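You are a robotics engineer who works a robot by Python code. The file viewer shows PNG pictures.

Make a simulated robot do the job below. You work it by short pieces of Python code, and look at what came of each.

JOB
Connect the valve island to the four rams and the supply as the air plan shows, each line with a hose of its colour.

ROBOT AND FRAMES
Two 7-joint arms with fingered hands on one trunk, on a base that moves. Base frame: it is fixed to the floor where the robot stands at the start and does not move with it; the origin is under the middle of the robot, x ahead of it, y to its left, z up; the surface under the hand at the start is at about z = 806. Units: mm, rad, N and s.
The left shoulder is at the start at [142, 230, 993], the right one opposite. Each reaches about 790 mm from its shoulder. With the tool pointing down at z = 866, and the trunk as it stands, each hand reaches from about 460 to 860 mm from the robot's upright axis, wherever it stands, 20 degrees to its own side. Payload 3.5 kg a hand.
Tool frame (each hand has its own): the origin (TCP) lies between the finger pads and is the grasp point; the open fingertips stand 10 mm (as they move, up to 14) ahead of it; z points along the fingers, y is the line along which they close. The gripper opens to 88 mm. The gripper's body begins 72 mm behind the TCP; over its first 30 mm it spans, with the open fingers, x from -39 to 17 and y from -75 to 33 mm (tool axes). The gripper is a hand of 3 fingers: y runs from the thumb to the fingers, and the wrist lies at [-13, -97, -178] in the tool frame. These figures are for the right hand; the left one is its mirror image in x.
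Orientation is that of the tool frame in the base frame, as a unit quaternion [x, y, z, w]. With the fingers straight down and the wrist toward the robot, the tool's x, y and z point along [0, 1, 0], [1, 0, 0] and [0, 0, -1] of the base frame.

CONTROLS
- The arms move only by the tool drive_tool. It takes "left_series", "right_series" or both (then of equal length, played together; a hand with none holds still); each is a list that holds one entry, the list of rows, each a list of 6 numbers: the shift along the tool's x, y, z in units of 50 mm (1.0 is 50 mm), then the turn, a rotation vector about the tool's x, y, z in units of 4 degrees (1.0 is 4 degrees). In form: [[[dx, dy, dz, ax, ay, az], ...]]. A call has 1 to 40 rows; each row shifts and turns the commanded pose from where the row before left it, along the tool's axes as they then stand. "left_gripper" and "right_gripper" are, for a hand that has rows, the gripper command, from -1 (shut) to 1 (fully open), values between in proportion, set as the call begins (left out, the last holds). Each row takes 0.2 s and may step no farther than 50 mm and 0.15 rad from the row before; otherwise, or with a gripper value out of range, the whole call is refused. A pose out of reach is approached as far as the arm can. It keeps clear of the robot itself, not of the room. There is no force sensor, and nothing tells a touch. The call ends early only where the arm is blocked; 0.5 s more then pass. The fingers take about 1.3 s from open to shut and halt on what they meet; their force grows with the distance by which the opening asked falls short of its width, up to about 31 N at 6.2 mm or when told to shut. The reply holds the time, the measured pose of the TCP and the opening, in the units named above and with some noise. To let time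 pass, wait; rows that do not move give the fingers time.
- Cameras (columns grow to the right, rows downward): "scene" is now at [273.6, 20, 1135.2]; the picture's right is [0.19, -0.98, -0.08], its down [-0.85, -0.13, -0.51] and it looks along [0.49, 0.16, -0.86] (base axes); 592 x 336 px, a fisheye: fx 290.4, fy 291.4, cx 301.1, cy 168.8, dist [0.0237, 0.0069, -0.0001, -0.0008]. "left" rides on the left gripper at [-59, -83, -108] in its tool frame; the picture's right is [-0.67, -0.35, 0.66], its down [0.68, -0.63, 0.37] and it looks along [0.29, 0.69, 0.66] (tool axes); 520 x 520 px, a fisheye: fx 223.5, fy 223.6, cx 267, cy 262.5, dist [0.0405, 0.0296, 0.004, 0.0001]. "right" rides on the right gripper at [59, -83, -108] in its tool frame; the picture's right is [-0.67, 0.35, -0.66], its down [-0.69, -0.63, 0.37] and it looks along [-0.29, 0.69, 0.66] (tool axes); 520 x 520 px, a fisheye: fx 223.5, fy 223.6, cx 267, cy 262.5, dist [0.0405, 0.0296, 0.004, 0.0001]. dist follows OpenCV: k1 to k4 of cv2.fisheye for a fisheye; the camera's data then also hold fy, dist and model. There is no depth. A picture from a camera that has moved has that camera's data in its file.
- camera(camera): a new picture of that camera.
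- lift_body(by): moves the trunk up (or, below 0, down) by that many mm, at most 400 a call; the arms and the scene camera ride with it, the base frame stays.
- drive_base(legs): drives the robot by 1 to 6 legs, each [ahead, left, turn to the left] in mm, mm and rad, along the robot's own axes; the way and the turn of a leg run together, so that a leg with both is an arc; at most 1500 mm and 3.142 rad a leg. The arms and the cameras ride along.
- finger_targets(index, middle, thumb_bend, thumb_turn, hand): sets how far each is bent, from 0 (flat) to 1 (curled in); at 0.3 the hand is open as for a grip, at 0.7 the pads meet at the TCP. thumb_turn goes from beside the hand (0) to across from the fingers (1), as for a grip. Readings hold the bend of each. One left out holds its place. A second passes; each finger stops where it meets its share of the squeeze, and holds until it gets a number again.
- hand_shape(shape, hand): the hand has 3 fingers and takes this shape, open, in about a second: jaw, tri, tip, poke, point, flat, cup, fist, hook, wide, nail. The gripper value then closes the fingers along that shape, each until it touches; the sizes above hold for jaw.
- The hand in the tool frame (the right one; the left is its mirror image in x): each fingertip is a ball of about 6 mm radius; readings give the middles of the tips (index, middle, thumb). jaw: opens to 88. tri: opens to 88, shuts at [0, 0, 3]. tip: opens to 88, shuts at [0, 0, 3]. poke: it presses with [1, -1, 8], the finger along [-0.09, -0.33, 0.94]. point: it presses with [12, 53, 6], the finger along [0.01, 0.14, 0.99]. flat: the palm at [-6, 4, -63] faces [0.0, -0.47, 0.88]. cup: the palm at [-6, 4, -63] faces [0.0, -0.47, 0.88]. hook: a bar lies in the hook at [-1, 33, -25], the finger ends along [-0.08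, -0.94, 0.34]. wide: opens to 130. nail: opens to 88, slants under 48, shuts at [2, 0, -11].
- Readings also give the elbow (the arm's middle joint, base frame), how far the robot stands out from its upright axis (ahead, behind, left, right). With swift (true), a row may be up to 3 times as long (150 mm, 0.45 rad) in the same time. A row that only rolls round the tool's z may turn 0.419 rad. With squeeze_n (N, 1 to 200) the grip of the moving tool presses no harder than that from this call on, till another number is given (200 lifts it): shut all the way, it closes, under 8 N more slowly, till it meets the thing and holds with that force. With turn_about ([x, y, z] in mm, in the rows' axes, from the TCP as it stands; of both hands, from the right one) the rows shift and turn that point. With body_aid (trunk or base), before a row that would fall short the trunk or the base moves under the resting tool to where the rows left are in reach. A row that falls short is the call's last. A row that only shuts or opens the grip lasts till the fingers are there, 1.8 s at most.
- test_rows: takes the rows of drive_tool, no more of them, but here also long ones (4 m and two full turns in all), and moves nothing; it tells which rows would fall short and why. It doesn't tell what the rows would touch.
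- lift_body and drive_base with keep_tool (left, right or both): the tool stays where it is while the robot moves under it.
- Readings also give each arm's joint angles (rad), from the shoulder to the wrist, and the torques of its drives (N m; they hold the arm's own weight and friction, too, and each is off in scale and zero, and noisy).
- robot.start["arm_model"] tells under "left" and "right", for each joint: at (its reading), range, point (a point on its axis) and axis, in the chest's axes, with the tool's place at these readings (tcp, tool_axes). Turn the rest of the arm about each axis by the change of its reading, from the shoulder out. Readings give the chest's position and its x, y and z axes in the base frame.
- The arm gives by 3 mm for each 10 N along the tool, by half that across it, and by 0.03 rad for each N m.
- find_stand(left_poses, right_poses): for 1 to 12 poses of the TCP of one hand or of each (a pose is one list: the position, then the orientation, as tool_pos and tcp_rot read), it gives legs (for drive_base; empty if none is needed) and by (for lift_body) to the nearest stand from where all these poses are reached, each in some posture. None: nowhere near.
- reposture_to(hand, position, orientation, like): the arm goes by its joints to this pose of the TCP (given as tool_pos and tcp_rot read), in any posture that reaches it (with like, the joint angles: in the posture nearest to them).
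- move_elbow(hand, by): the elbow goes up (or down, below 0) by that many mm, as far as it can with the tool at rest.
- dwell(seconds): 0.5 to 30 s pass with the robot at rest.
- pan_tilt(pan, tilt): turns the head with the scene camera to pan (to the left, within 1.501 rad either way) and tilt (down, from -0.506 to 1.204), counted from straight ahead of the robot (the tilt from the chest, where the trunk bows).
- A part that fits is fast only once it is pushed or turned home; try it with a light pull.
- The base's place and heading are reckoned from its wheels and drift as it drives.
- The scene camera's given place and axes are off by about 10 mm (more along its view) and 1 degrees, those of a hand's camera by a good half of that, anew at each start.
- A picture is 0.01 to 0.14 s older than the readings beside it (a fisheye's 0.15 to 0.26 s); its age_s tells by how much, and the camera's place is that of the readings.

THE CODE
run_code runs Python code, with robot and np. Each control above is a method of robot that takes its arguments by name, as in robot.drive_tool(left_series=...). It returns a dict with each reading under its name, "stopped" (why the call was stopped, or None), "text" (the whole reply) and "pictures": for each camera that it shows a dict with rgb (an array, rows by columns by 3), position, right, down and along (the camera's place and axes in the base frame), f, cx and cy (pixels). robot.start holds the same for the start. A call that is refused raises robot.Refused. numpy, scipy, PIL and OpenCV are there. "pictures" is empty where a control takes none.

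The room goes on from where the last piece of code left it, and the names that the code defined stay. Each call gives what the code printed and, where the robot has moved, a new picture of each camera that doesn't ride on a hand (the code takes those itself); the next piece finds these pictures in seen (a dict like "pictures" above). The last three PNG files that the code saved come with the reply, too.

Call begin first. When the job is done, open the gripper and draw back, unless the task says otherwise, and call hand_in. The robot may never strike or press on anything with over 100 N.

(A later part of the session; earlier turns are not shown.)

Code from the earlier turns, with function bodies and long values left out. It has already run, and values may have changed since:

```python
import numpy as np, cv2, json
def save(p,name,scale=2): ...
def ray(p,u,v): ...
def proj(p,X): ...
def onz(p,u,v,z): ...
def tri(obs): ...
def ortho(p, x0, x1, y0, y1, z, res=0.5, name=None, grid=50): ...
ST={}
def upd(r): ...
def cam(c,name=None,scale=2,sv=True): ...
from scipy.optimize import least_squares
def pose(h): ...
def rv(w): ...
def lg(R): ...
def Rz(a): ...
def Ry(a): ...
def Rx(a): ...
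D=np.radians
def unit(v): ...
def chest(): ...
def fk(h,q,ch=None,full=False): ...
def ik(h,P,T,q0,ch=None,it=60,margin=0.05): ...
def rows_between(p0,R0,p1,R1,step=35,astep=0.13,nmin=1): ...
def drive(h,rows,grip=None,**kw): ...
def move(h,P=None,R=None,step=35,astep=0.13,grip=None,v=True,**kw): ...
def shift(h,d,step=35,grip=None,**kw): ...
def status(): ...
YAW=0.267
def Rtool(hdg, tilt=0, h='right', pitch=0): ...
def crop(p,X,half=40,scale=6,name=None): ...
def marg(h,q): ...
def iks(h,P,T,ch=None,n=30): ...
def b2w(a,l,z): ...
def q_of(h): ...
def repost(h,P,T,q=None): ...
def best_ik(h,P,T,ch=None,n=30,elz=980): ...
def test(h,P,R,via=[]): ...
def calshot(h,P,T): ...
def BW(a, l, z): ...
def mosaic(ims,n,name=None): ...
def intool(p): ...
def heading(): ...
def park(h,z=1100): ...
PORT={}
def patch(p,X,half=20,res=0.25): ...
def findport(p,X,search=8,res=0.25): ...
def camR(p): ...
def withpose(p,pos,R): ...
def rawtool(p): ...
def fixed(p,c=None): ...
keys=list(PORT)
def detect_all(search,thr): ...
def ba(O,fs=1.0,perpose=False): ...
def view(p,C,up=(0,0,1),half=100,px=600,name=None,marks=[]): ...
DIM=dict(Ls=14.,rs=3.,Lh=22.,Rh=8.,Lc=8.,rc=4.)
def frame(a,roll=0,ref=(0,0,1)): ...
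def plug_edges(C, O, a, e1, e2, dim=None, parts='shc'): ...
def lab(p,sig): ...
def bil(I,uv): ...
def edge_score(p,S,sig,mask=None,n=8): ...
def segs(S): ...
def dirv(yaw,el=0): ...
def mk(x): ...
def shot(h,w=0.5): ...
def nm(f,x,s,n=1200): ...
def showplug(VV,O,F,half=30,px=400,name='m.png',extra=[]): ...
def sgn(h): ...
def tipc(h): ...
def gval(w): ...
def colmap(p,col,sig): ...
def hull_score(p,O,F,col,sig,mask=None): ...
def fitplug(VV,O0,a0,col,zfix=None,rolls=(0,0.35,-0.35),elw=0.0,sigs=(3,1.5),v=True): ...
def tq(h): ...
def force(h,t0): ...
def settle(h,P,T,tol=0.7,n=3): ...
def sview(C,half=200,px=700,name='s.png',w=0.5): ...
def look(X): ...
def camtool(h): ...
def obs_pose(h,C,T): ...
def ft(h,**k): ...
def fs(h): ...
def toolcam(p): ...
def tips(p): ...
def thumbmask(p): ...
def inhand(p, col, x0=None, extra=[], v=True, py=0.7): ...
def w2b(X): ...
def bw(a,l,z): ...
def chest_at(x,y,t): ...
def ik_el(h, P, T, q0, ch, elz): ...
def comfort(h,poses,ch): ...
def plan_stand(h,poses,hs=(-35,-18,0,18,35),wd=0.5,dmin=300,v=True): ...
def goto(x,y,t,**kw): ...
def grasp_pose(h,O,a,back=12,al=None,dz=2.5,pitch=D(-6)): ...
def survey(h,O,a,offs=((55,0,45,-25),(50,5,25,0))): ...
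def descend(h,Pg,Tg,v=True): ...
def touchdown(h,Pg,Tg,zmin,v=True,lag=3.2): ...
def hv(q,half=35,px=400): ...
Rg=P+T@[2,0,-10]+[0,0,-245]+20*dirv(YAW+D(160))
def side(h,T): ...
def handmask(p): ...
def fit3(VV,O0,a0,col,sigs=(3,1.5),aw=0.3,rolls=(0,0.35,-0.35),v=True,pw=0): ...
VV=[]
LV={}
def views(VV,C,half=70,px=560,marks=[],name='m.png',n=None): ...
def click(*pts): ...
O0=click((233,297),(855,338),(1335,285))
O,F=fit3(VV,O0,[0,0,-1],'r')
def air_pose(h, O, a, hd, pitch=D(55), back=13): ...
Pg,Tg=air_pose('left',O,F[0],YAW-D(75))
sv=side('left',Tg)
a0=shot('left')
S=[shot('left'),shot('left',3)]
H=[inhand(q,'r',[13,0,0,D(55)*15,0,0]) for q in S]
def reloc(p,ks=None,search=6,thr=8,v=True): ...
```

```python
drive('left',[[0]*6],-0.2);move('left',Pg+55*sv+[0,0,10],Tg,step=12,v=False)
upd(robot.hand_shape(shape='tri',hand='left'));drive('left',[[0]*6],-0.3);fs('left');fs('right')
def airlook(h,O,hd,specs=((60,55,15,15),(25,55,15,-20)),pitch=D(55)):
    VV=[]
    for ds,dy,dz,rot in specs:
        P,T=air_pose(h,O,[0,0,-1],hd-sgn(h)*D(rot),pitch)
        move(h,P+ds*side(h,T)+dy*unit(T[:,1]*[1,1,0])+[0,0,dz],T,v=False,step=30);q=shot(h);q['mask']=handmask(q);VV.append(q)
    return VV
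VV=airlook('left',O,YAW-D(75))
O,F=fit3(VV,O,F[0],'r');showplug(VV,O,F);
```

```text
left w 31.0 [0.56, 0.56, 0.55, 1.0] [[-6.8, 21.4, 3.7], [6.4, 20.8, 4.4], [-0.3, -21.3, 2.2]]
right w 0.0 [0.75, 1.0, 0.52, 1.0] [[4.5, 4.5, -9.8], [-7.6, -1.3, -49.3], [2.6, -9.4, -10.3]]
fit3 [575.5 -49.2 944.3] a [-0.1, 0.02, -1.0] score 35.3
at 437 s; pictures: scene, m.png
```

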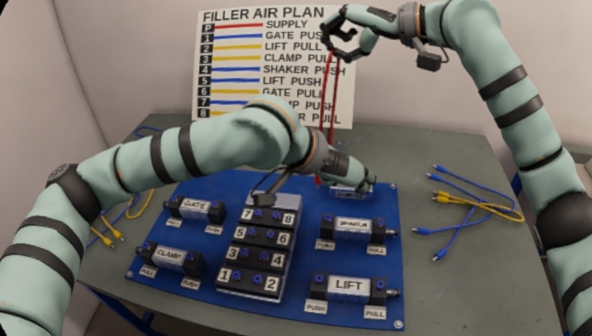

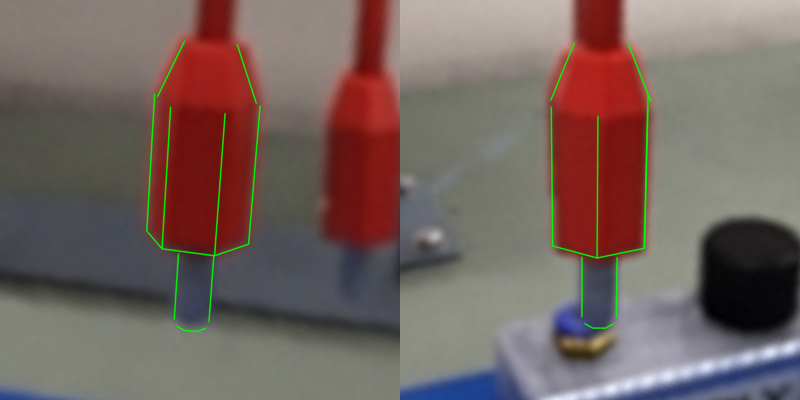

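```python
def regrid(VV,search=7):
    O_=[(q,k,r[0],r[1]) for q in VV for k,r in reloc(q,search=search,thr=14,v=False).items()]
    if len(O_)<3:print('regrid: too few');return
    c=np.mean([PORT[k] for _,k,_,_ in O_],0)
    def tf(x,X):return Rz(x[2]/300)@(X-c)+c+[x[0],x[1],0]
    s=least_squares(lambda x:np.r_[np.ravel([proj(q,tf(x,PORT[k]))-uv for q,k,uv,_ in O_]),x[2]*0.3],np.zeros(3),loss='soft_l1',f_scale=0.7)
    global YAW
    for k in keys:PORT[k]=tf(s.x,PORT[k])
    YAW+=s.x[2]/300;print('regrid',s.x,len(O_),'res %.2f'%np.median(np.abs(s.fun)))
def pnp(p,ks=None,search=4,v=False,thr=14):
    R=reloc(p,ks,search=search,thr=thr,v=False)
    if len(R)<2:
        if v:print('pnp: few',len(R))
        q=dict(p);q['npnp']=0;return q
    X=np.array([PORT[k] for k in R]);U=np.array([R[k][0] for k in R]);W=np.array([np.clip(R[k][1]/50,0.3,1) for k in R]);R0=camR(p)
    def mkp(x):return withpose(p,p['position']+x[:3],R0@rv(x[3:]/1000))
    s=least_squares(lambda x:np.r_[((proj(mkp(x),X)-U)*W[:,None]).ravel(),0.2*x[:3]/0.9,0.2*x[3:]/1.5],np.zeros(6),loss='cauchy',f_scale=0.5)
    q=mkp(s.x);q['npnp']=len(R)
    if v:print('pnp',list(R),s.x,'res',np.round(np.linalg.norm(proj(q,X)-U,axis=1),1))
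    return q
def toolof(p):
    c,R=camtool(p['cam']);T=camR(p)@R.T;return p['position']-T@c,T
regrid(VV+S)
VV=[pnp(q,v=True) for q in VV];O,F=fit3(VV,O,F[0],'r')
TIPC=np.array([0,0,2.8])
Pg,Tg=air_pose('left',O,F[0],YAW-D(75),pitch=D(45),back=12.5);sv=side('left',Tg)
move('left',Pg+45*sv+[0,0,5],Tg,v=False);move('left',Pg+20*sv,Tg,step=12,v=False);move('left',Pg,Tg,step=8,v=False)
a0=pnp(shot('left'),v=True);e=Pg-toolof(a0)[0];print(e)
if np.linalg.norm(e)>0.8:shift('left',e);a0=pnp(shot('left'),v=True);print(Pg-toolof(a0)[0])
im0=view(a0,O,half=25,px=400,marks=segs(plug_edges(a0['position'],O,*F)))
drive('left',[[0]*6],-1,squeeze_n=12);fs('left')
S=[shot('left'),shot('left',4)];fs('left')
H=[inhand(q,'r',[12,0,0,D(45)*15,0,0]) for q in S]
mosaic([im0]+[k['im'] for k in H]+[hv(S[-1])],4,'m.png');
```

```text
regrid [-0.8  1.7  0.5] 26 res 0.38
pnp ['7', '8', 'P', 'SS', 'SL', 'LL'] [-0.2  0.3 -0.4 -0.3  0.5 -0.8] res [0.1 0.2 0.3 0.3 0.4 0.1]
pnp ['8', 'SS', 'LS', 'LL'] [-0.7 -0.6  0.5  2.  -1.3  0.1] res [0.2 0.4 0.1 0.2]
fit3 [573.9 -50.  945. ] a [-0.09, 0.02, -1.0] score 36.2
pnp ['6', '7', '8', 'P', 'SS', 'LL'] [-0.  -1.2  0.   0.2 -0.6 -0.6] res [0.2 0.1 0.  0.3 0.4 0.4]
[ 1.1  0.3 -0.3]
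pnp ['6', '7', '8', 'P', 'SS', 'LL'] [-0.5 -0.2  0.   0.2 -0.4 -0.5] res [0.2 0.2 0.  0.3 0.5 0.4]
[-0.5  0.7  0.4]
left w 5.9 [0.65, 0.68, 0.67, 1.0] [[-7.7, 10.2, 4.3], [7.1, 9.2, 4.0], [-0.1, -11.2, 3.3]]
left w 5.9 [0.65, 0.68, 0.67, 1.0] [[-7.2, 10.4, 3.7], [7.4, 8.5, 2.9], [-0.1, -11.2, 3.3]]
inhand along 8.2 up 0.0 y 0.1 pitch 54.7 yaw -1.4 roll 22 score 23.3 tip [-16.5  -0.8  21.6] w 6.0
inhand along 8.2 up -0.3 y 0.2 pitch 54.9 yaw -2.2 roll 24 score 24.5 tip [-16.2  -1.1  21.8] w 5.9
at 448 s; pictures: scene, m.png
```

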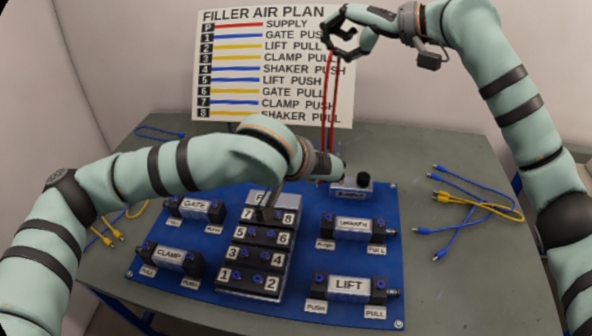

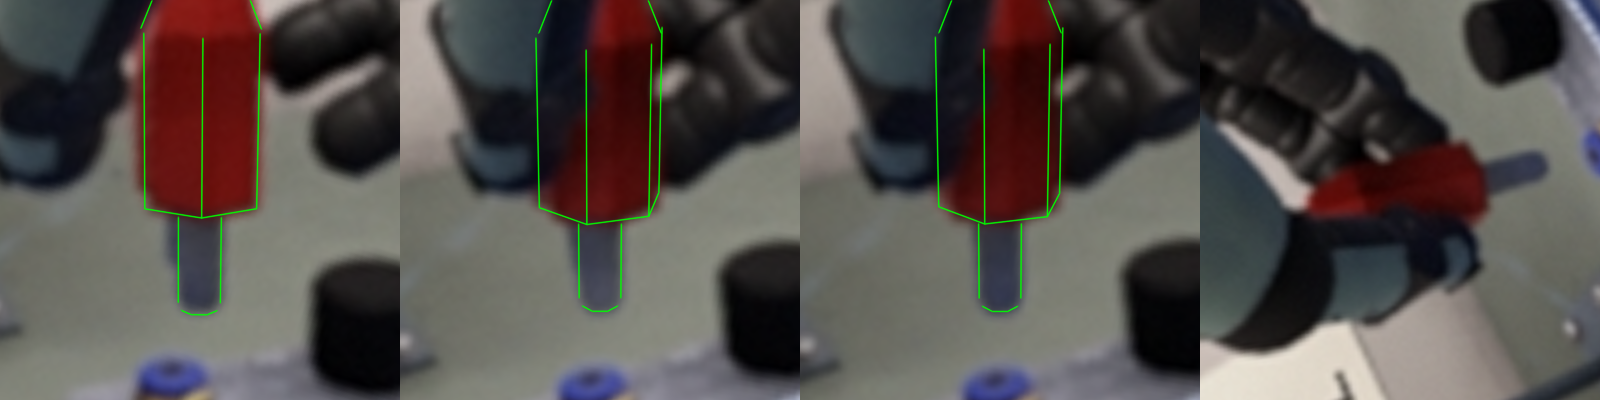

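```python
def move2(tl,tr,step=20,astep=0.1,v=False,**kw):
    tg={'left':tl,'right':tr};n=1
    for h,(P,T) in tg.items():
        p0,R0=pose(h);n=max(n,len(rows_between(p0,R0,np.array(P,float),R0 if T is None else T,step,astep)))
    a={}
    for h,(P,T) in tg.items():
        p0,R0=pose(h);a[h+'_series']=[rows_between(p0,R0,np.array(P,float),R0 if T is None else T,step,astep,nmin=n)]
    upd(robot.drive_tool(**a,**kw))
    for h,(P,T) in tg.items():
        e=pose(h)[0]-P
        if v or np.linalg.norm(e)>4:print(h,'err',e)
def other(h):return 'left' if h=='right' else 'right'
def moveh(h,P,T,dother,To=None,**kw):
    o=other(h);d={h:(P,T),o:(pose(o)[0]+np.array(dother,float),To)};move2(d['left'],d['right'],**kw)
def align(a,b):
    a=unit(a);b=unit(b);w=np.cross(a,b);s=np.linalg.norm(w)
    return np.eye(3) if s<1e-9 else rv(w/s*np.arctan2(s,a@b))
def stemtip(H):return H['O']+DIM['Ls']*H['F'][0]
Hh=H[-1];P,T=pose('left');print('axis world',np.round(T@Hh['F'][0],2).tolist())
Tn=Rz(D(-15))@T
tipw=P+T@stemtip(Hh);goal=PORT['SUP']+[0,0,20]
moveh('left',goal-Tn@stemtip(Hh),Tn,goal-tipw+[0,0,-3],step=15)
look(PORT['SUP'])
q=pnp(shot('left'),v=True);s=fixed(cam('scene'));fs('left')
Hh=inhand(q,'r',Hh['x']);P,T=toolof(q);print('axis world',np.round(T@Hh['F'][0],2).tolist(),'tip-port',P+T@stemtip(Hh)-PORT['SUP'])
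def circ(X,r):return np.array([X+r*dirv(t) for t in np.linspace(0,2*np.pi,25)])
mosaic([Hh['im'],view(q,PORT['SUP']+[0,0,15],half=30,px=400,marks=[circ(PORT['SUP'],3.5)]),view(s,PORT['SUP']+[0,0,15],half=60,px=400)],3,'m.png');
```

```text
axis world [0.04, 0.13, -0.99]
right err [-4.2  2.5  2.2]
pnp ['SS', 'SL', 'SUP'] [-0.3  0.5 -0.2 -1.4  0.9 -0.4] res [0.1 0.8 0.2]
left w 5.0 [0.64, 0.69, 0.67, 1.0] [[-7.2, 10.4, 3.7], [8.1, 7.1, 3.2], [-0.2, -9.6, 2.5]]
inhand along 8.9 up 0.0 y 0.1 pitch 58.8 yaw -3.5 roll 21 score 24.9 tip [-15.6  -1.   22.7] w 5.0
axis world [0.13, 0.16, -0.98] tip-port [ 0.6  0.8 19.2]
at 452 s; pictures: scene, m.png
```

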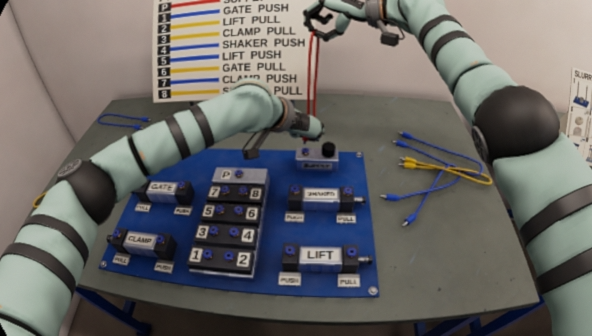

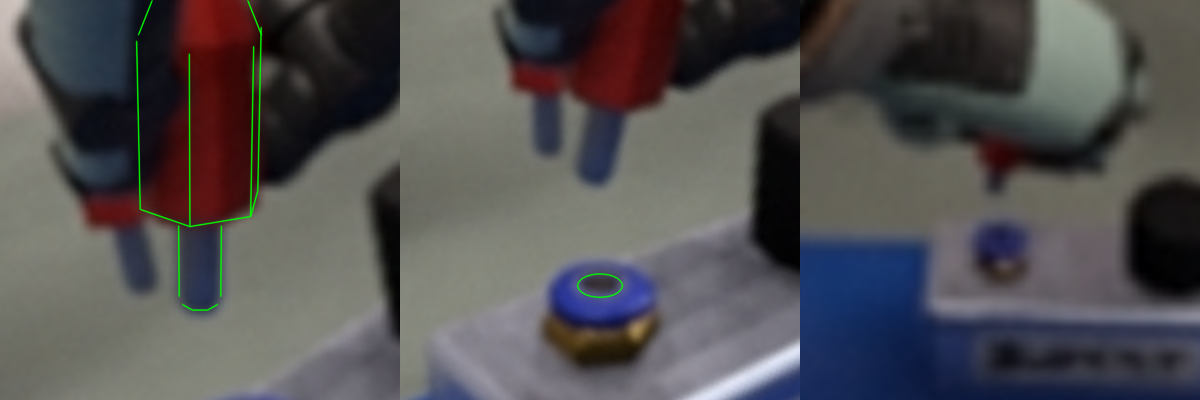

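```python
DIM['Ls']=15.
DOWN=np.array([0,0,-1.])
def aim(h,q,Hh,port,dz,hang=True,step=10,up=True):
    P,T=toolof(q);P0,T0=pose(h);tt=stemtip(Hh)
    dR=align(T@Hh['F'][0],DOWN) if up else np.eye(3)
    Pn=PORT[port]+[0,0,dz]-dR@T@tt;d=Pn-P
    dt=PORT[port]+[0,0,dz]-(P+T@tt)
    if hang:moveh(h,P0+d,dR@T0,dt*[0,0,1],step=step,astep=0.07)
    else:move(h,P0+d,dR@T0,step=step,astep=0.07,v=False)
def measure(h,col,port,Hh,w=0.5,scene=True,name='m.png'):
    q=pnp(shot(h,w));s=fixed(cam('scene')) if scene else None
    Hh=inhand(q,col,Hh['x'] if Hh else None);P,T=toolof(q);tw=P+T@stemtip(Hh)
    print(' n',q['npnp'],'axis',np.round(T@Hh['F'][0],2).tolist(),'tip-port',tw-PORT[port],'t',ST['clock'])
    X=PORT[port];ims=[Hh['im'],view(q,X+[0,0,8],half=22,px=400,marks=[circ(X,3.5),np.array([X,X+[0,0,25]])])]
    if scene:ims.append(view(s,X+[0,0,8],half=35,px=400))
    if name:mosaic(ims,len(ims),name)
    return q,Hh,ims
aim('left',q,Hh,'SUP',5)
q,Hh,ims=measure('left','r','SUP',Hh);fs('left')
```

```text
inhand along 8.5 up -0.6 y 0.1 pitch 61.0 yaw -2.7 roll 14 score 23.1 tip [-14.   -0.6  23.1] w 6.7
 n 3 axis [0.04, -0.0, -1.0] tip-port [ 2.1 -0.6  6.2] t 453.5
left w 6.7 [0.66, 0.69, 0.66, 1.0] [[-7.2, 10.4, 3.7], [7.2, 6.9, 3.1], [-0.2, -9.6, 2.5]]
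at 454 s; pictures: scene, m.png
```

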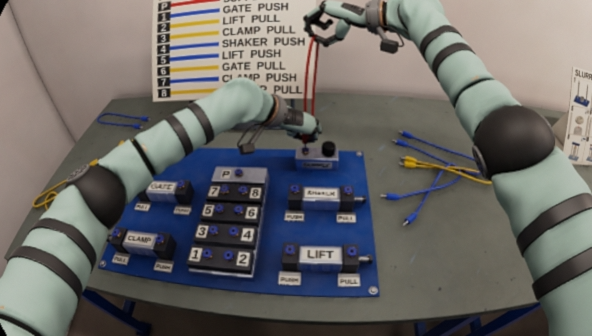

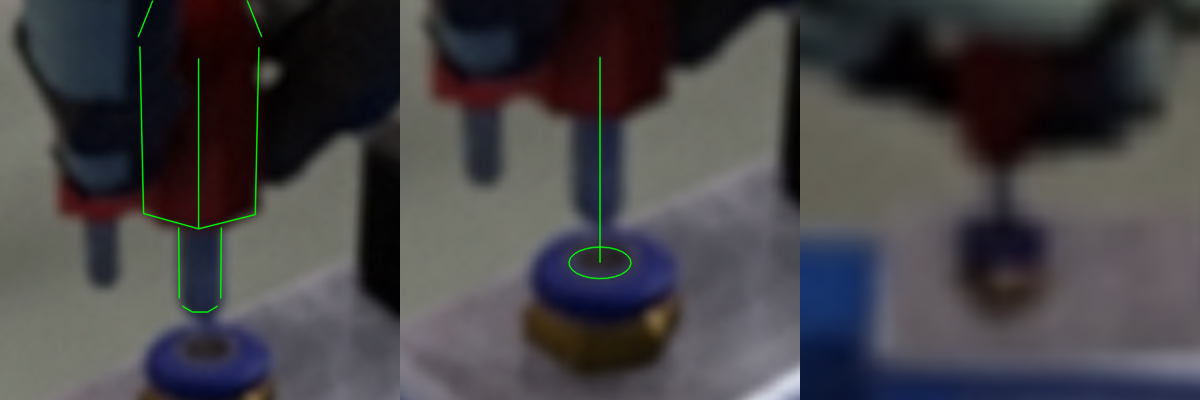

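```python
aim('left',q,Hh,'SUP',2.5)
q,Hh,ims=measure('left','r','SUP',Hh,scene=False,name=None)
P,T=toolof(q);e=PORT['SUP']-(P+T@stemtip(Hh));z0=pose('left')[0][2]+e[2]
t0=tq('left');out=[ims[1]]
def both(h,d,do=None,step=5):
    moveh(h,pose(h)[0]+np.array(d,float),None,np.array(d,float)*[0,0,1] if do is None else do,step=step)
both('left',[e[0],e[1],-1]);zc=-e[2]-1
for i in range(3):
    both('left',[0,0,-3]);zc-=3
    print('cmd %.1f'%zc,'is %.1f'%(pose('left')[0][2]-z0),'F',force('left',t0),ST['left_fingertips'])
    q=pnp(shot('left',0.5));X=PORT['SUP'];out.append(view(q,X+[0,0,8],half=22,px=400,marks=[circ(X,3.5),np.array([X,X+[0,0,25]])]))
mosaic(out,4,'m.png');
```

```text
inhand along 8.4 up -0.9 y 0.1 pitch 64.2 yaw 0.8 roll 10 score 22.5 tip [-12.6   0.8  23.6] w 6.7
 n 2 axis [0.07, -0.05, -1.0] tip-port [ 1.3 -1.3  1.6] t 454.9
cmd -2.4 is 0.9 F [ 3.3 -1.3 -4.9] [[-9.3, 9.0, 4.5], [7.2, 6.9, 3.1], [-0.2, -9.6, 2.5]]
cmd -5.4 is -1.1 F [ 3.8 -1.3 -7.2] [[-6.7, 10.4, 4.2], [8.5, 6.4, 3.8], [1.4, -9.0, 1.6]]
cmd -8.4 is -1.6 F [  2.4  -1.4 -12.6] [[-8.1, 10.3, 4.1], [8.5, 6.4, 3.8], [1.0, -9.0, 1.8]]
at 459 s; pictures: scene, m.png
```

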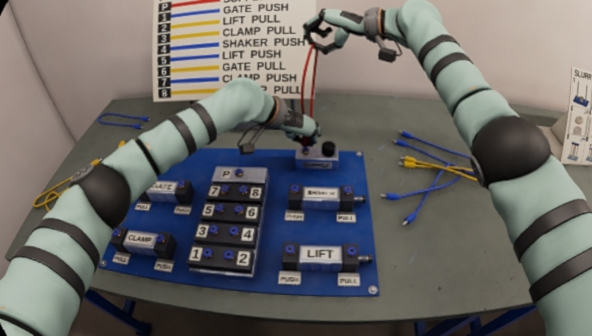

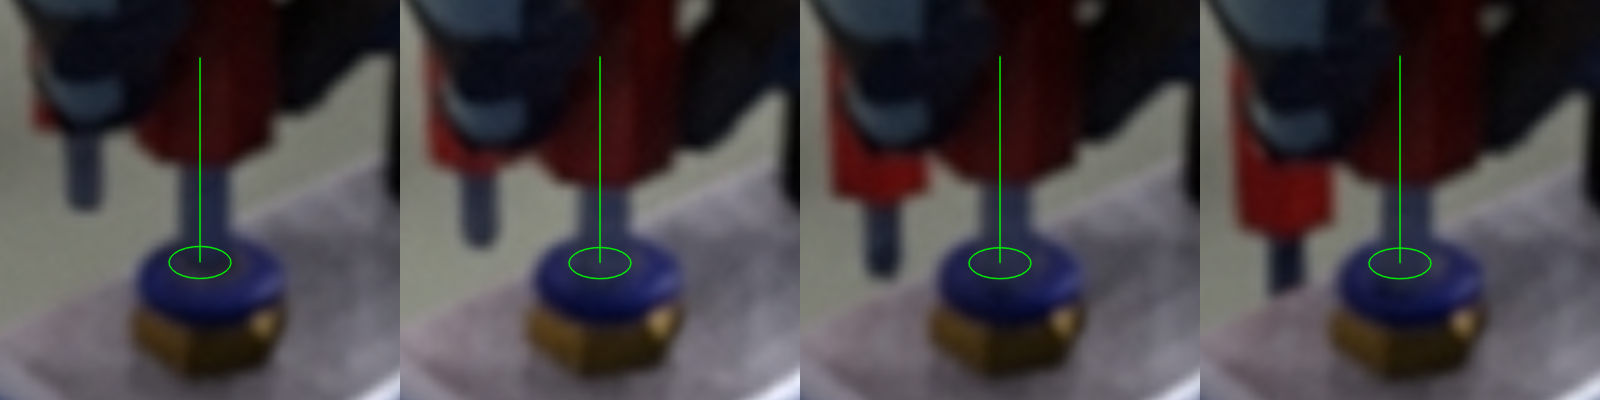

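```python
def enh(im,g=0.55):
    f=(im/255.)**g;f=(f-f.min())/(np.percentile(f,99.5)-f.min());return np.uint8(np.clip(f,0,1)*255)
q0=q
both('left',[0,0,5]);print(force('left',t0))
def avgshot(h,n=4):
    q=shot(h);q['rgb']=np.uint8(np.mean([q['rgb']]+[cam(h)['rgb'] for i in range(n-1)],0)+0.5);return q
q=avgshot('left');s=fixed(cam('scene'));X=PORT['SUP']
mosaic([enh(view(k,X+[0,0,4],half=16,px=550)) for k in(q0,q)]+[enh(view(s,X+[0,0,4],half=30,px=550))],3,'m.png');
```

```text
left err [ 0.2  0.2 -4. ]
[ 0.3 -0.3 -4.1]
at 461 s; pictures: scene, m.png
```

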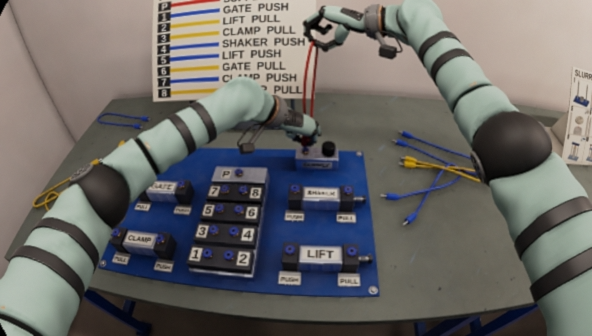

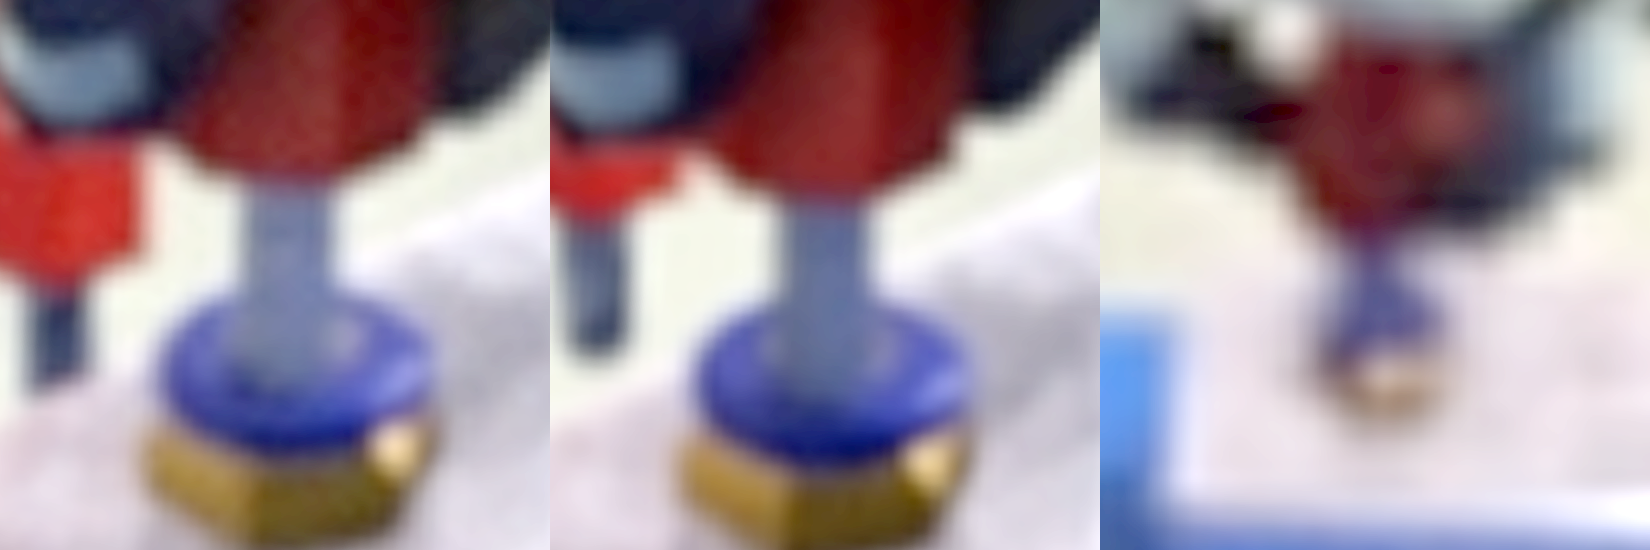

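```python
def vdirs(q,X):
    f=unit((X-q['position'])*[1,1,0]);return f,np.cross(f,[0,0,1])
fw,rt=vdirs(q,X)
shift('left',[0,0,5]);shift('left',3.5*fw+0.6*rt)
t0=tq('left');qa=avgshot('left');z0=pose('left')[0][2];print(z0)
out=[qa]
for i in range(2):
    both('left',[0,0,-3]);print(pose('left')[0][2]-z0,force('left',t0));out.append(avgshot('left'))
mosaic([enh(view(k,X+[0,0,4],half=16,px=500)) for k in out],3,'m.png');
```

```text
885.8
-3.3999999999999773 [ 0.3 -0.1  0.2]
-3.599999999999909 [ 0.5  0.7 -1.7]
at 465 s; pictures: scene, m.png
```

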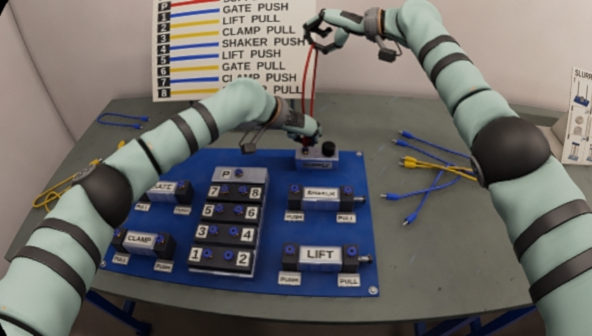

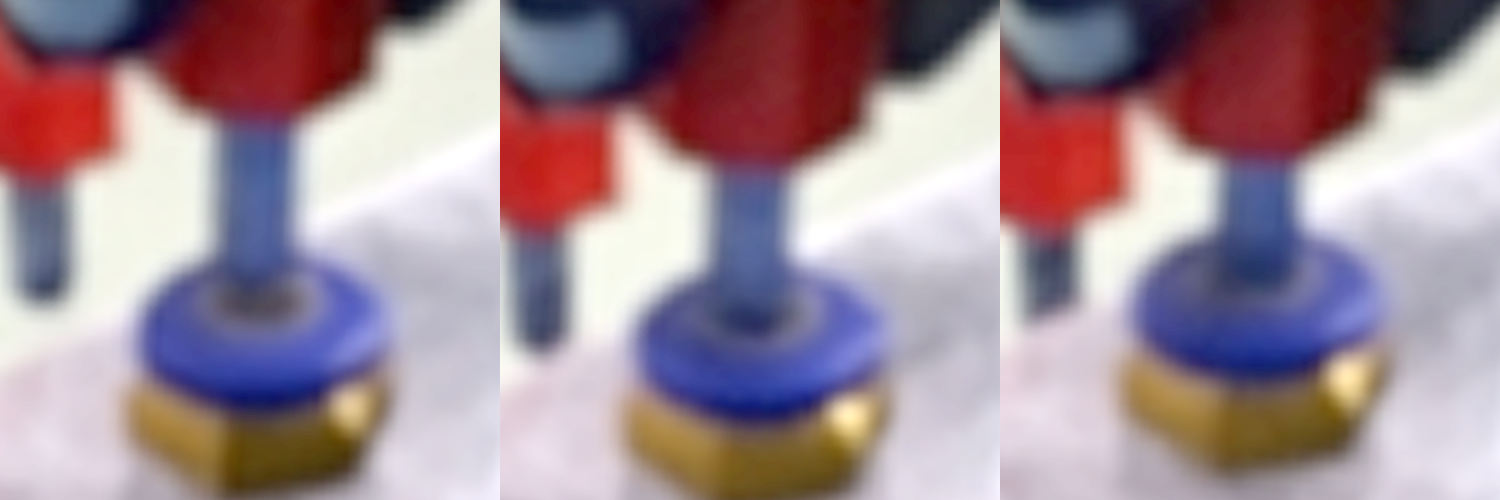

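```python
out=[];zc=-6
for i in range(4):
    both('left',[0,0,-3]);zc-=3;print(zc,round(pose('left')[0][2]-z0,1),force('left',t0),ST['left_fingertips']);out.append(shot('left'))
    if force('left',t0)[2]<-14:break
mosaic([enh(view(k,X+[0,0,6],half=20,px=400)) for k in out],4,'m.png');
```

```text
-9 -6.6 [ 1.6 -0.2 -5.2] [[-6.9, 9.3, 3.0], [7.8, 6.3, 2.8], [-0.2, -10.7, 1.8]]
-12 -9.3 [ 4.7 -2.3 -6.7] [[-6.9, 9.3, 3.0], [7.8, 6.3, 2.8], [-0.2, -10.7, 1.8]]
-15 -12.0 [ 0.1 -0.2 -7.1] [[-6.9, 9.3, 3.0], [7.8, 6.3, 2.8], [1.4, -10.0, 2.2]]
-18 -13.6 [  2.   -1.9 -11.1] [[-6.9, 9.3, 3.0], [7.8, 6.3, 2.8], [0.7, -9.7, 2.9]]
at 470 s; pictures: scene, m.png
```

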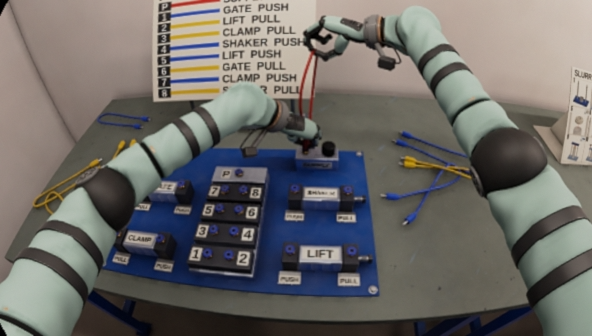

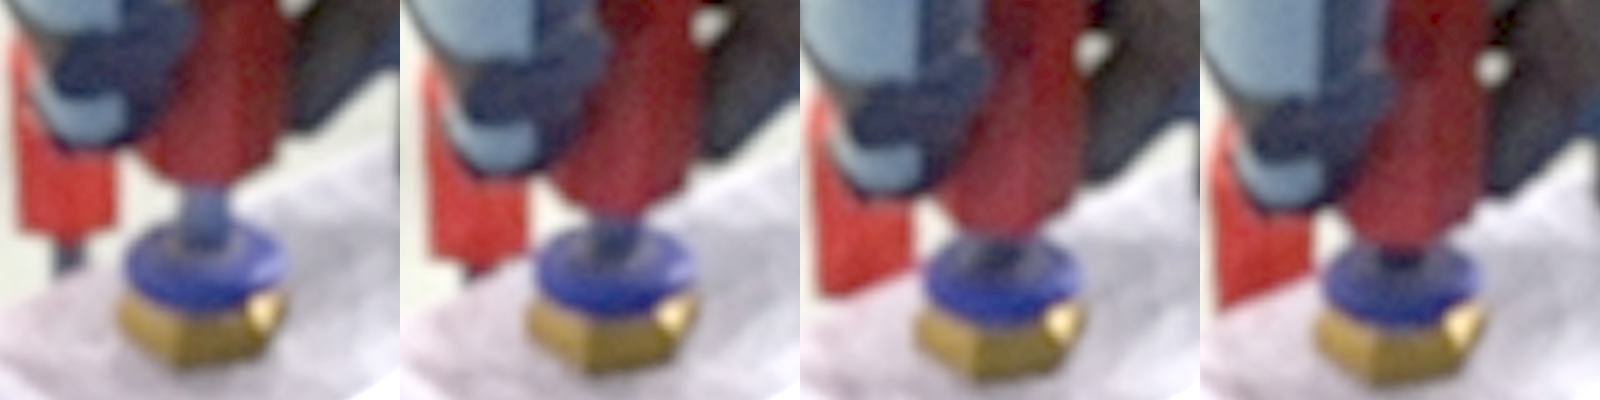

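```python
drive('left',[[0]*6],-1,squeeze_n=25)
out=[]
for i in range(4):
    shift('left',[0,0,-3]);zc-=3;print(zc,round(pose('left')[0][2]-z0,1),force('left',t0),ST['left_fingertips']);out.append(shot('left'))
    if force('left',t0)[2]<-22:break
mosaic([enh(view(k,X+[0,0,6],half=20,px=400)) for k in out],4,'m.png');
```

```text
-21 -13.1 [  6.8  -6.5 -17.7] [[-6.3, 8.9, 3.4], [6.7, 2.5, 2.0], [0.2, -9.5, 1.7]]
-24 -17.5 [  2.6  -3.8 -14.3] [[-7.6, 10.2, 2.7], [7.3, 4.5, 2.4], [0.2, -9.5, 1.7]]
-27 -18.5 [  0.7  -6.9 -21.9] [[-12.5, 7.1, 2.9], [6.7, 3.1, 1.6], [1.1, -8.4, 2.3]]
-30 -24.0 [ -3.1  -6.2 -19.8] [[-8.9, 7.5, 3.3], [8.8, 0.6, 0.5], [2.6, -5.1, -0.3]]
at 476 s; pictures: scene, m.png
```

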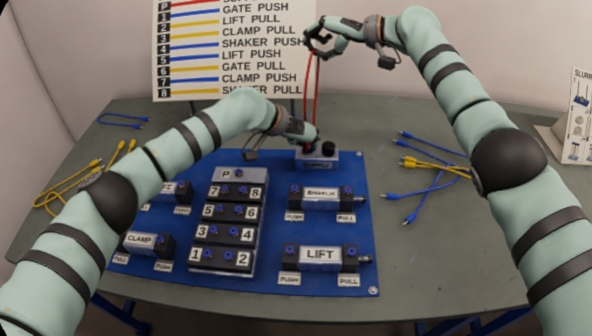

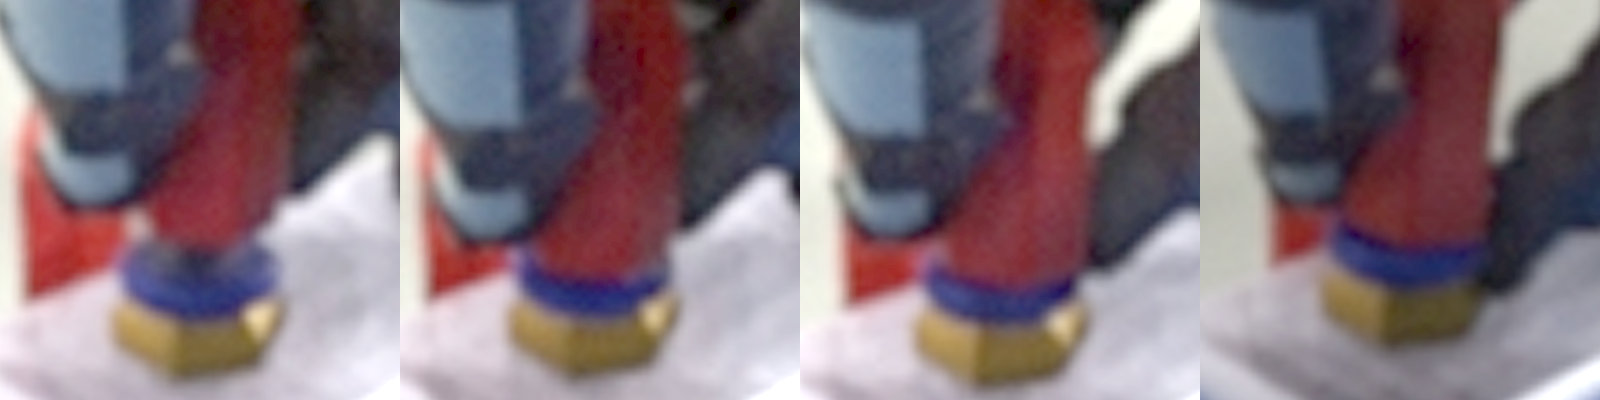

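```python
shift('left',[0,0,6]);print(force('left',t0));qa=shot('left')
shift('left',[0,0,4]);print(force('left',t0),ST['left_fingertips']);qb=shot('left')
drive('left',[[0]*6],-0.35,squeeze_n=12)
P,T=pose('left');move('left',P+50*side('left',T)+[0,0,25],T,step=12,v=False)
qc=shot('left');fs('right')
mosaic([enh(view(k,X+[0,0,10],half=30,px=400),0.7) for k in(qa,qb,qc)]+[view(qc,X+[0,0,10],half=90,px=400)],4,'m.png');
```

```text
[-1.5 -4.6 -6.6]
[-2.6 -5.5 -9.5] [[-7.5, 5.8, 3.6], [7.6, 0.2, 1.1], [1.7, -5.5, 1.3]]
right w 0.0 [0.75, 1.0, 0.52, 1.0] [[4.5, 4.5, -9.8], [-7.6, -1.3, -49.3], [2.0, -9.0, -10.3]]
at 483 s; pictures: scene, m.png
```

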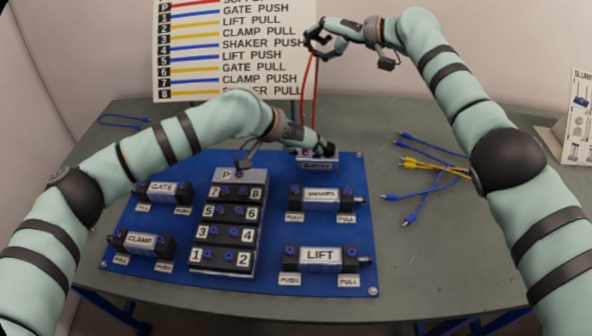

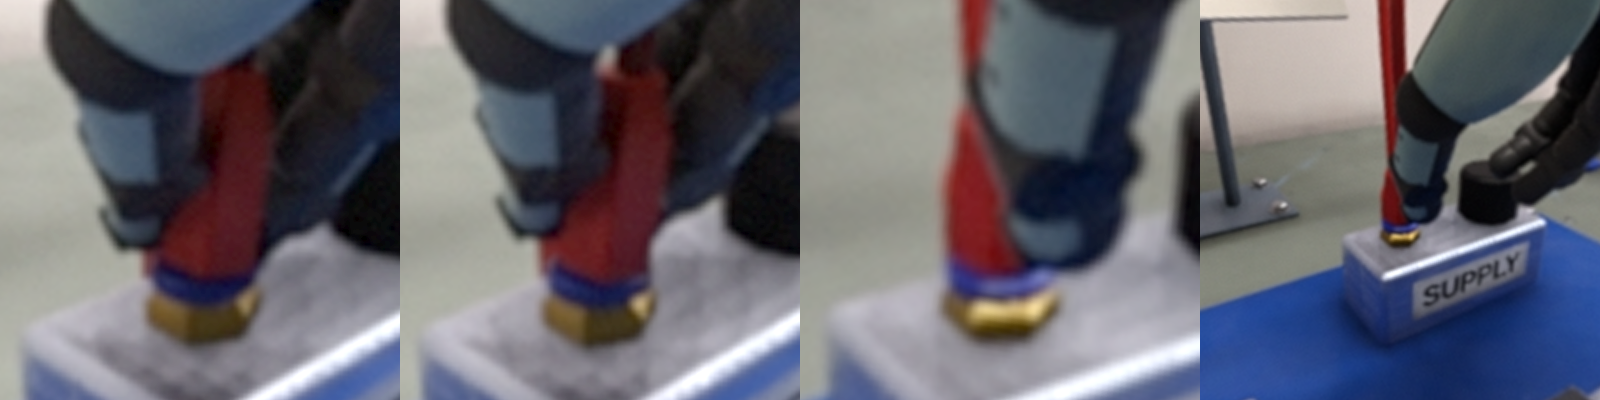

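```python
move('right',pose('right')[0]+Rz(YAW)@[-15,65,-4],step=10)
P,T=pose('right');Fg=P+T@[2,0,-10]+[0,0,-245]+22*dirv(YAW-D(20));print(Fg,w2b(Fg))
Fg[2]=855
VV=airlook('left',Fg+[0,0,25],YAW-D(75),specs=((100,50,30,20),(80,50,30,-25)));VV=[pnp(q,v=True) for q in VV]
views(VV,Fg,half=90,px=700,marks=[Fg]);
```

```text
right at [ 697.9    1.4 1076.1] err [-1.2 -0.1  0.8] ang 0.1
[717.4  -6.6 838.8] [ 319.6 -121.5    0. ]
pnp: few 1
pnp: few 1
at 489 s; pictures: scene, m.png
```

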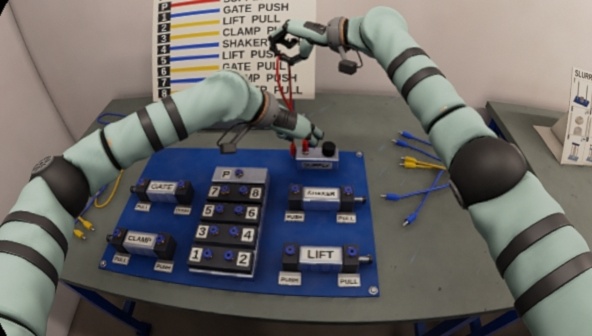

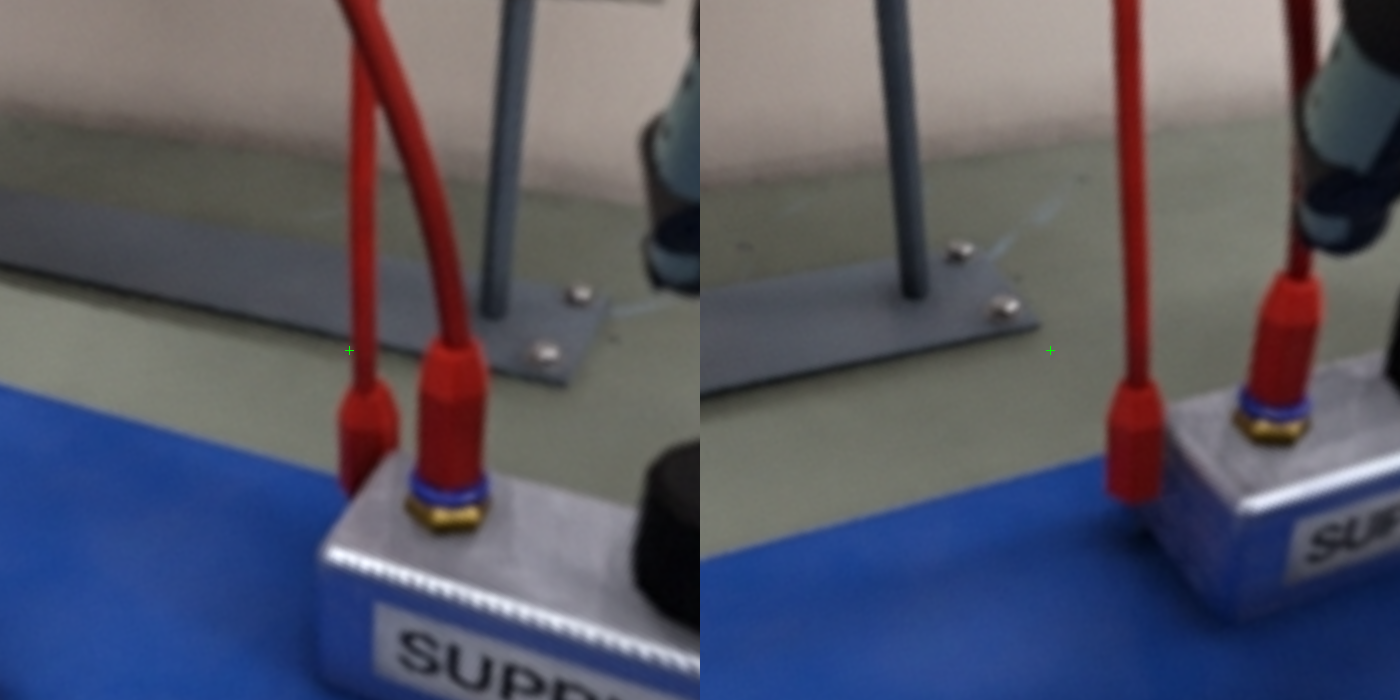

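```python
Or=click((450,480),(1276,396));Of=click((366,388),(1137,385))
Or,Fr=fit3(VV,Or,DOWN,'r');print(Or-PORT['SUP'],w2b(Or))
Of,Ff=fit3(VV[1:]+VV[:1],Of+[0,0,-30],DOWN,'r');print(w2b(Of))
mosaic(showplug(VV,Or,Fr,name=None)+showplug(VV,Of,Ff,name=None),4,'m.png');
```

```text
click [689.4 -57.4 854.1] [0.8 0.7]
click [699.8 -25.4 856.4] [2.2 2.2]
fit3 [689.5 -56.8 857.7] a [0.06, 0.01, -1.0] score 36.1
[-0.1 -0.2  1.4] [ 279.4 -162.5    0. ]
fit3 [701.8 -27.2 829.9] a [0.04, -0.06, -1.0] score 24.1
[ 299.1 -137.2    0. ]
at 489 s; pictures: m.png
```

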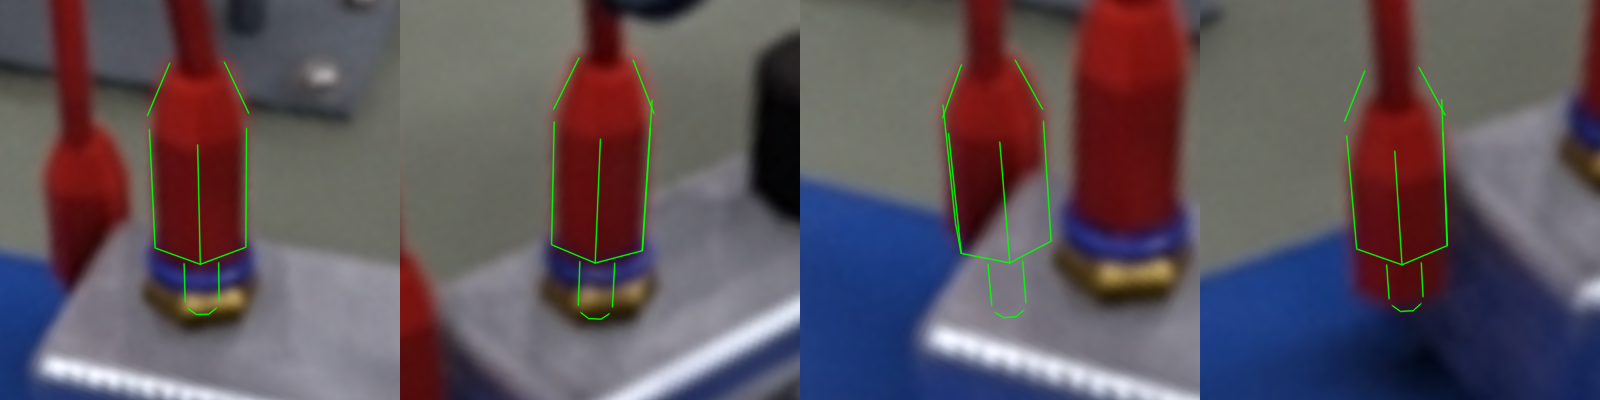

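```python
P,T=pose('right');c=P+T@[2,0,-10];Tn=Rz(D(25))@T;Pn=c+Rz(YAW)@[-25,10,0]+[0,0,4]-Tn@[2,0,-10]
print(test('right',Pn,Tn)['text'].split('\n')[0])
move('right',Pn,Tn,step=8,astep=0.08);fs('right')
Fg=bw(280,-110,835)
VV=airlook('left',Fg+[0,0,40],YAW-D(75),specs=((90,50,20,15),(70,50,20,-25)),pitch=D(60));VV=[pnp(q,v=True) for q in VV]
views(VV,Fg,half=70,px=600,marks=[Fg]);
```

```text
right hand would fall short: row 1, 2, 3 (row 1: the arm is stretched; short by 3.0 mm and 0.052 rad; no clear posture reaches the last pose from here; it does with the base 100.0 mm ahead and 0.0 to the left; it does with the tool turned by [0.14, -0.384, -0.332] rad about the base axes; with body_aid the robot looks for a place from which the rows are in reach)
right at [ 691.8    3.  1076.2] err [23.7 -2.7 -3.2] ang 20.0
right w 0.0 [0.75, 1.0, 0.52, 1.0] [[4.5, 4.5, -9.8], [-7.6, -1.3, -49.3], [2.0, -9.0, -10.3]]
pnp ['SS', 'SL'] [-0.5 -0.2  0.1  0.2  0.1  0.1] res [0. 0.]
pnp ['8', 'P', 'SS', 'SL', 'LS'] [ 1.3 -0.2  0.3 -1.3 -0.9  0.9] res [0.1 0.  0.5 0.5 0.1]
at 495 s; pictures: scene, m.png
```

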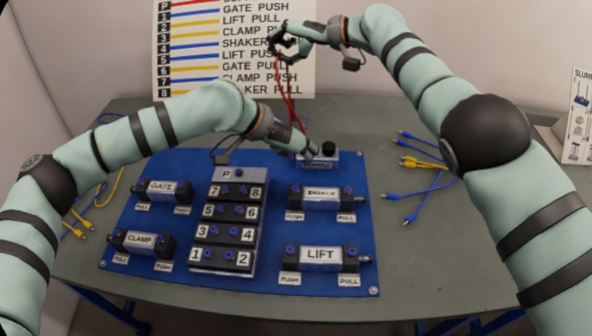

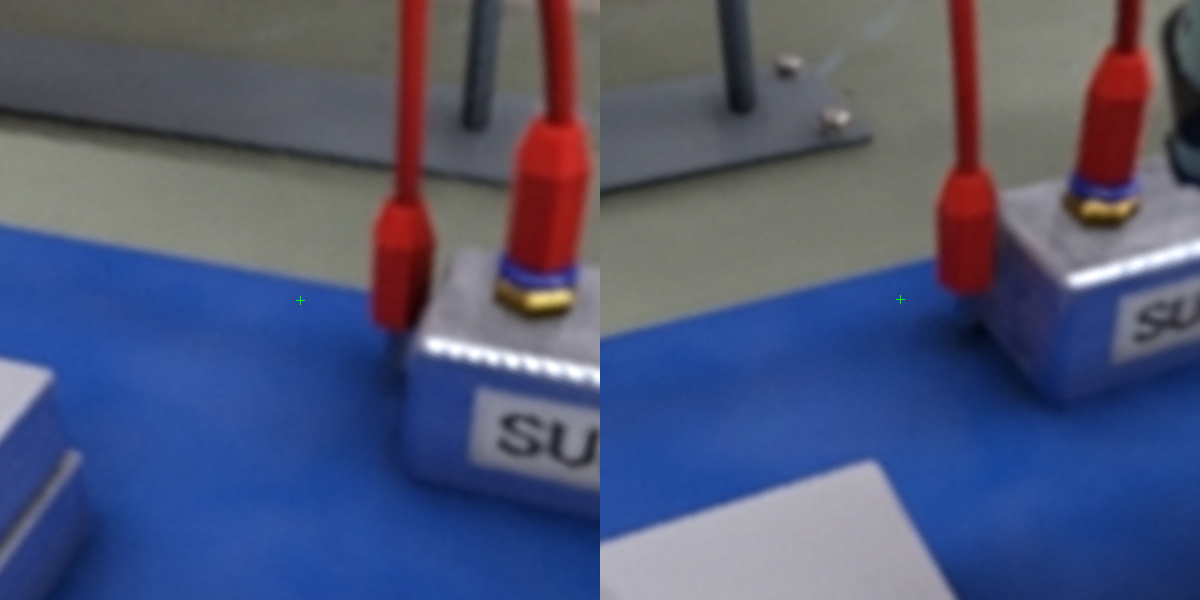

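```python
P,T=pose('left');move('left',P+Rz(YAW)@[-60,30,50],T,v=False)
Th=Rtool(YAW+D(70),0,'right',D(-40))
X=bw(280+20,-162-5,1088)
move('right',X,Th,step=10)
move('right',X+Rz(YAW)@[-40,-100,0]+[0,0,-30],Th,step=10);fs('right')
Fg=bw(320,-120,870)
VV=airlook('left',Fg+[0,0,15],YAW-D(75),specs=((110,40,20,15),(90,40,20,-25)),pitch=D(55));VV=[pnp(q,v=True) for q in VV]
views(VV,Fg,half=80,px=600,marks=[Fg]);
```

```text
right at [ 709.4  -54.9 1089.5] err [-1.1  0.8  1.5] ang 0.3
right at [ 699.6 -163.  1056.6] err [ 1.1 -0.3 -1.4] ang 0.3
right w 0.0 [0.75, 1.0, 0.52, 1.0] [[4.5, 4.5, -9.8], [-7.6, -1.3, -49.3], [2.0, -9.0, -10.3]]
pnp ['SS', 'SL'] [-0.4 -0.8  0.6  0.8  0.   0.4] res [0.1 0.1]
pnp ['P', 'SS'] [-1.3 -0.3  0.5 -1.1 -0.6 -1.9] res [0.1 0.2]
at 508 s; pictures: scene, m.png
```

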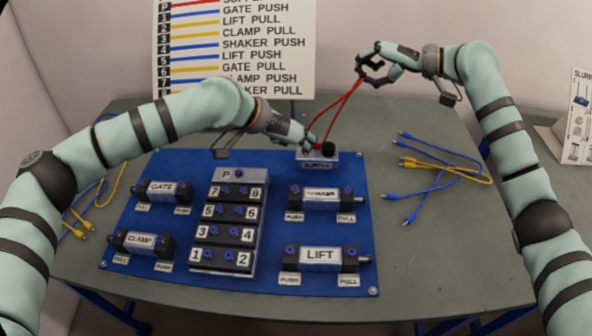

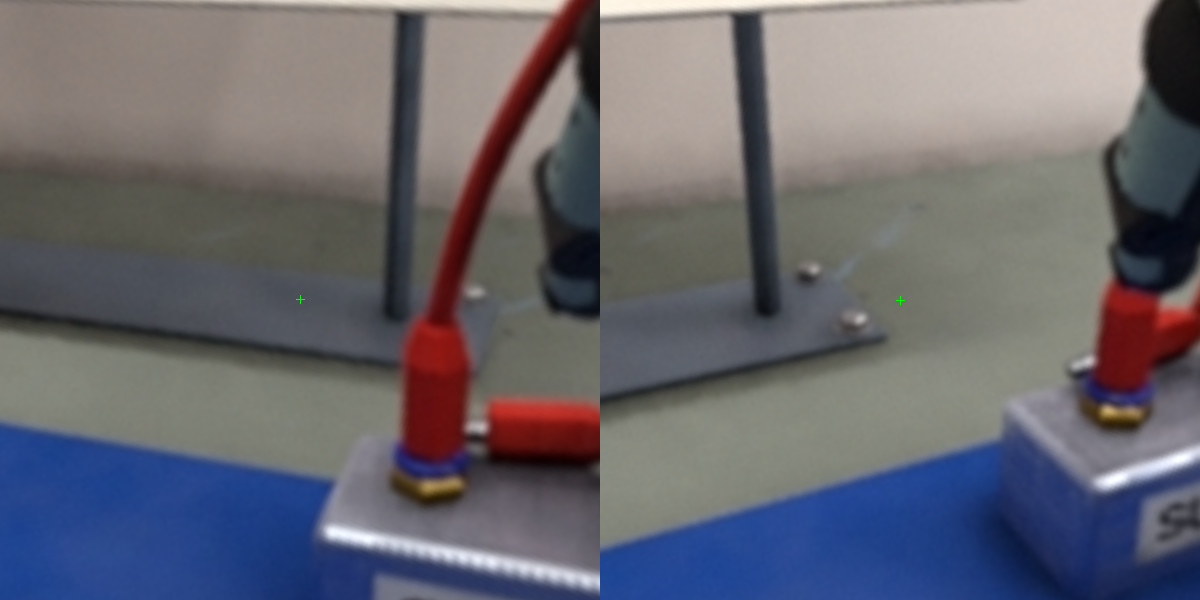

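```python
P,T=pose('left');move('left',P+Rz(YAW)@[-80,40,40],T,v=False)
Th=Rtool(YAW+D(55),0,'right',D(-40))
move('right',bw(295,-185,1090),Th,step=10)
move('right',bw(312,-150,1088),Th,step=8)
move('right',bw(305,-100,1078),Th,step=8)
move('right',bw(275,-85,1074),Th,step=8);fs('right')
Fg=bw(295,-100,840)
VV=airlook('left',Fg+[0,0,40],YAW-D(75),specs=((90,50,20,15),(70,50,20,-25)),pitch=D(60));VV=[pnp(q,v=True) for q in VV]
views(VV,Fg,half=80,px=600,marks=[Fg]);
```

```text
right at [ 709.8  -73.9 1091.2] err [-0.7  0.4  1.2] ang 0.2
right at [ 718.   -36.1 1086.3] err [ 0.4 -0.  -1.7] ang 0.3
right at [ 698.    10.3 1079.3] err [0.4 0.  1.3] ang 0.3
right at [ 664.9   16.  1075.9] err [ 0.2 -0.8  1.9] ang 0.4
right w 0.0 [0.75, 1.0, 0.51, 1.0] [[4.5, 4.5, -9.8], [-7.6, -1.3, -49.3], [2.0, -9.0, -10.3]]
left at [646.  -86.8 921.2] err [-13.3   5.8   5.8] ang 5.4
pnp ['SS', 'SL'] [-0.3 -0.2  0.5 -0.2 -0.2 -0.5] res [0.1 0.1]
pnp ['8', 'P', 'SS', 'LS'] [-0.7 -0.5 -0.3 -1.1 -0.8 -0.2] res [0.1 0.1 0.9 0.1]
at 521 s; pictures: scene, m.png
```

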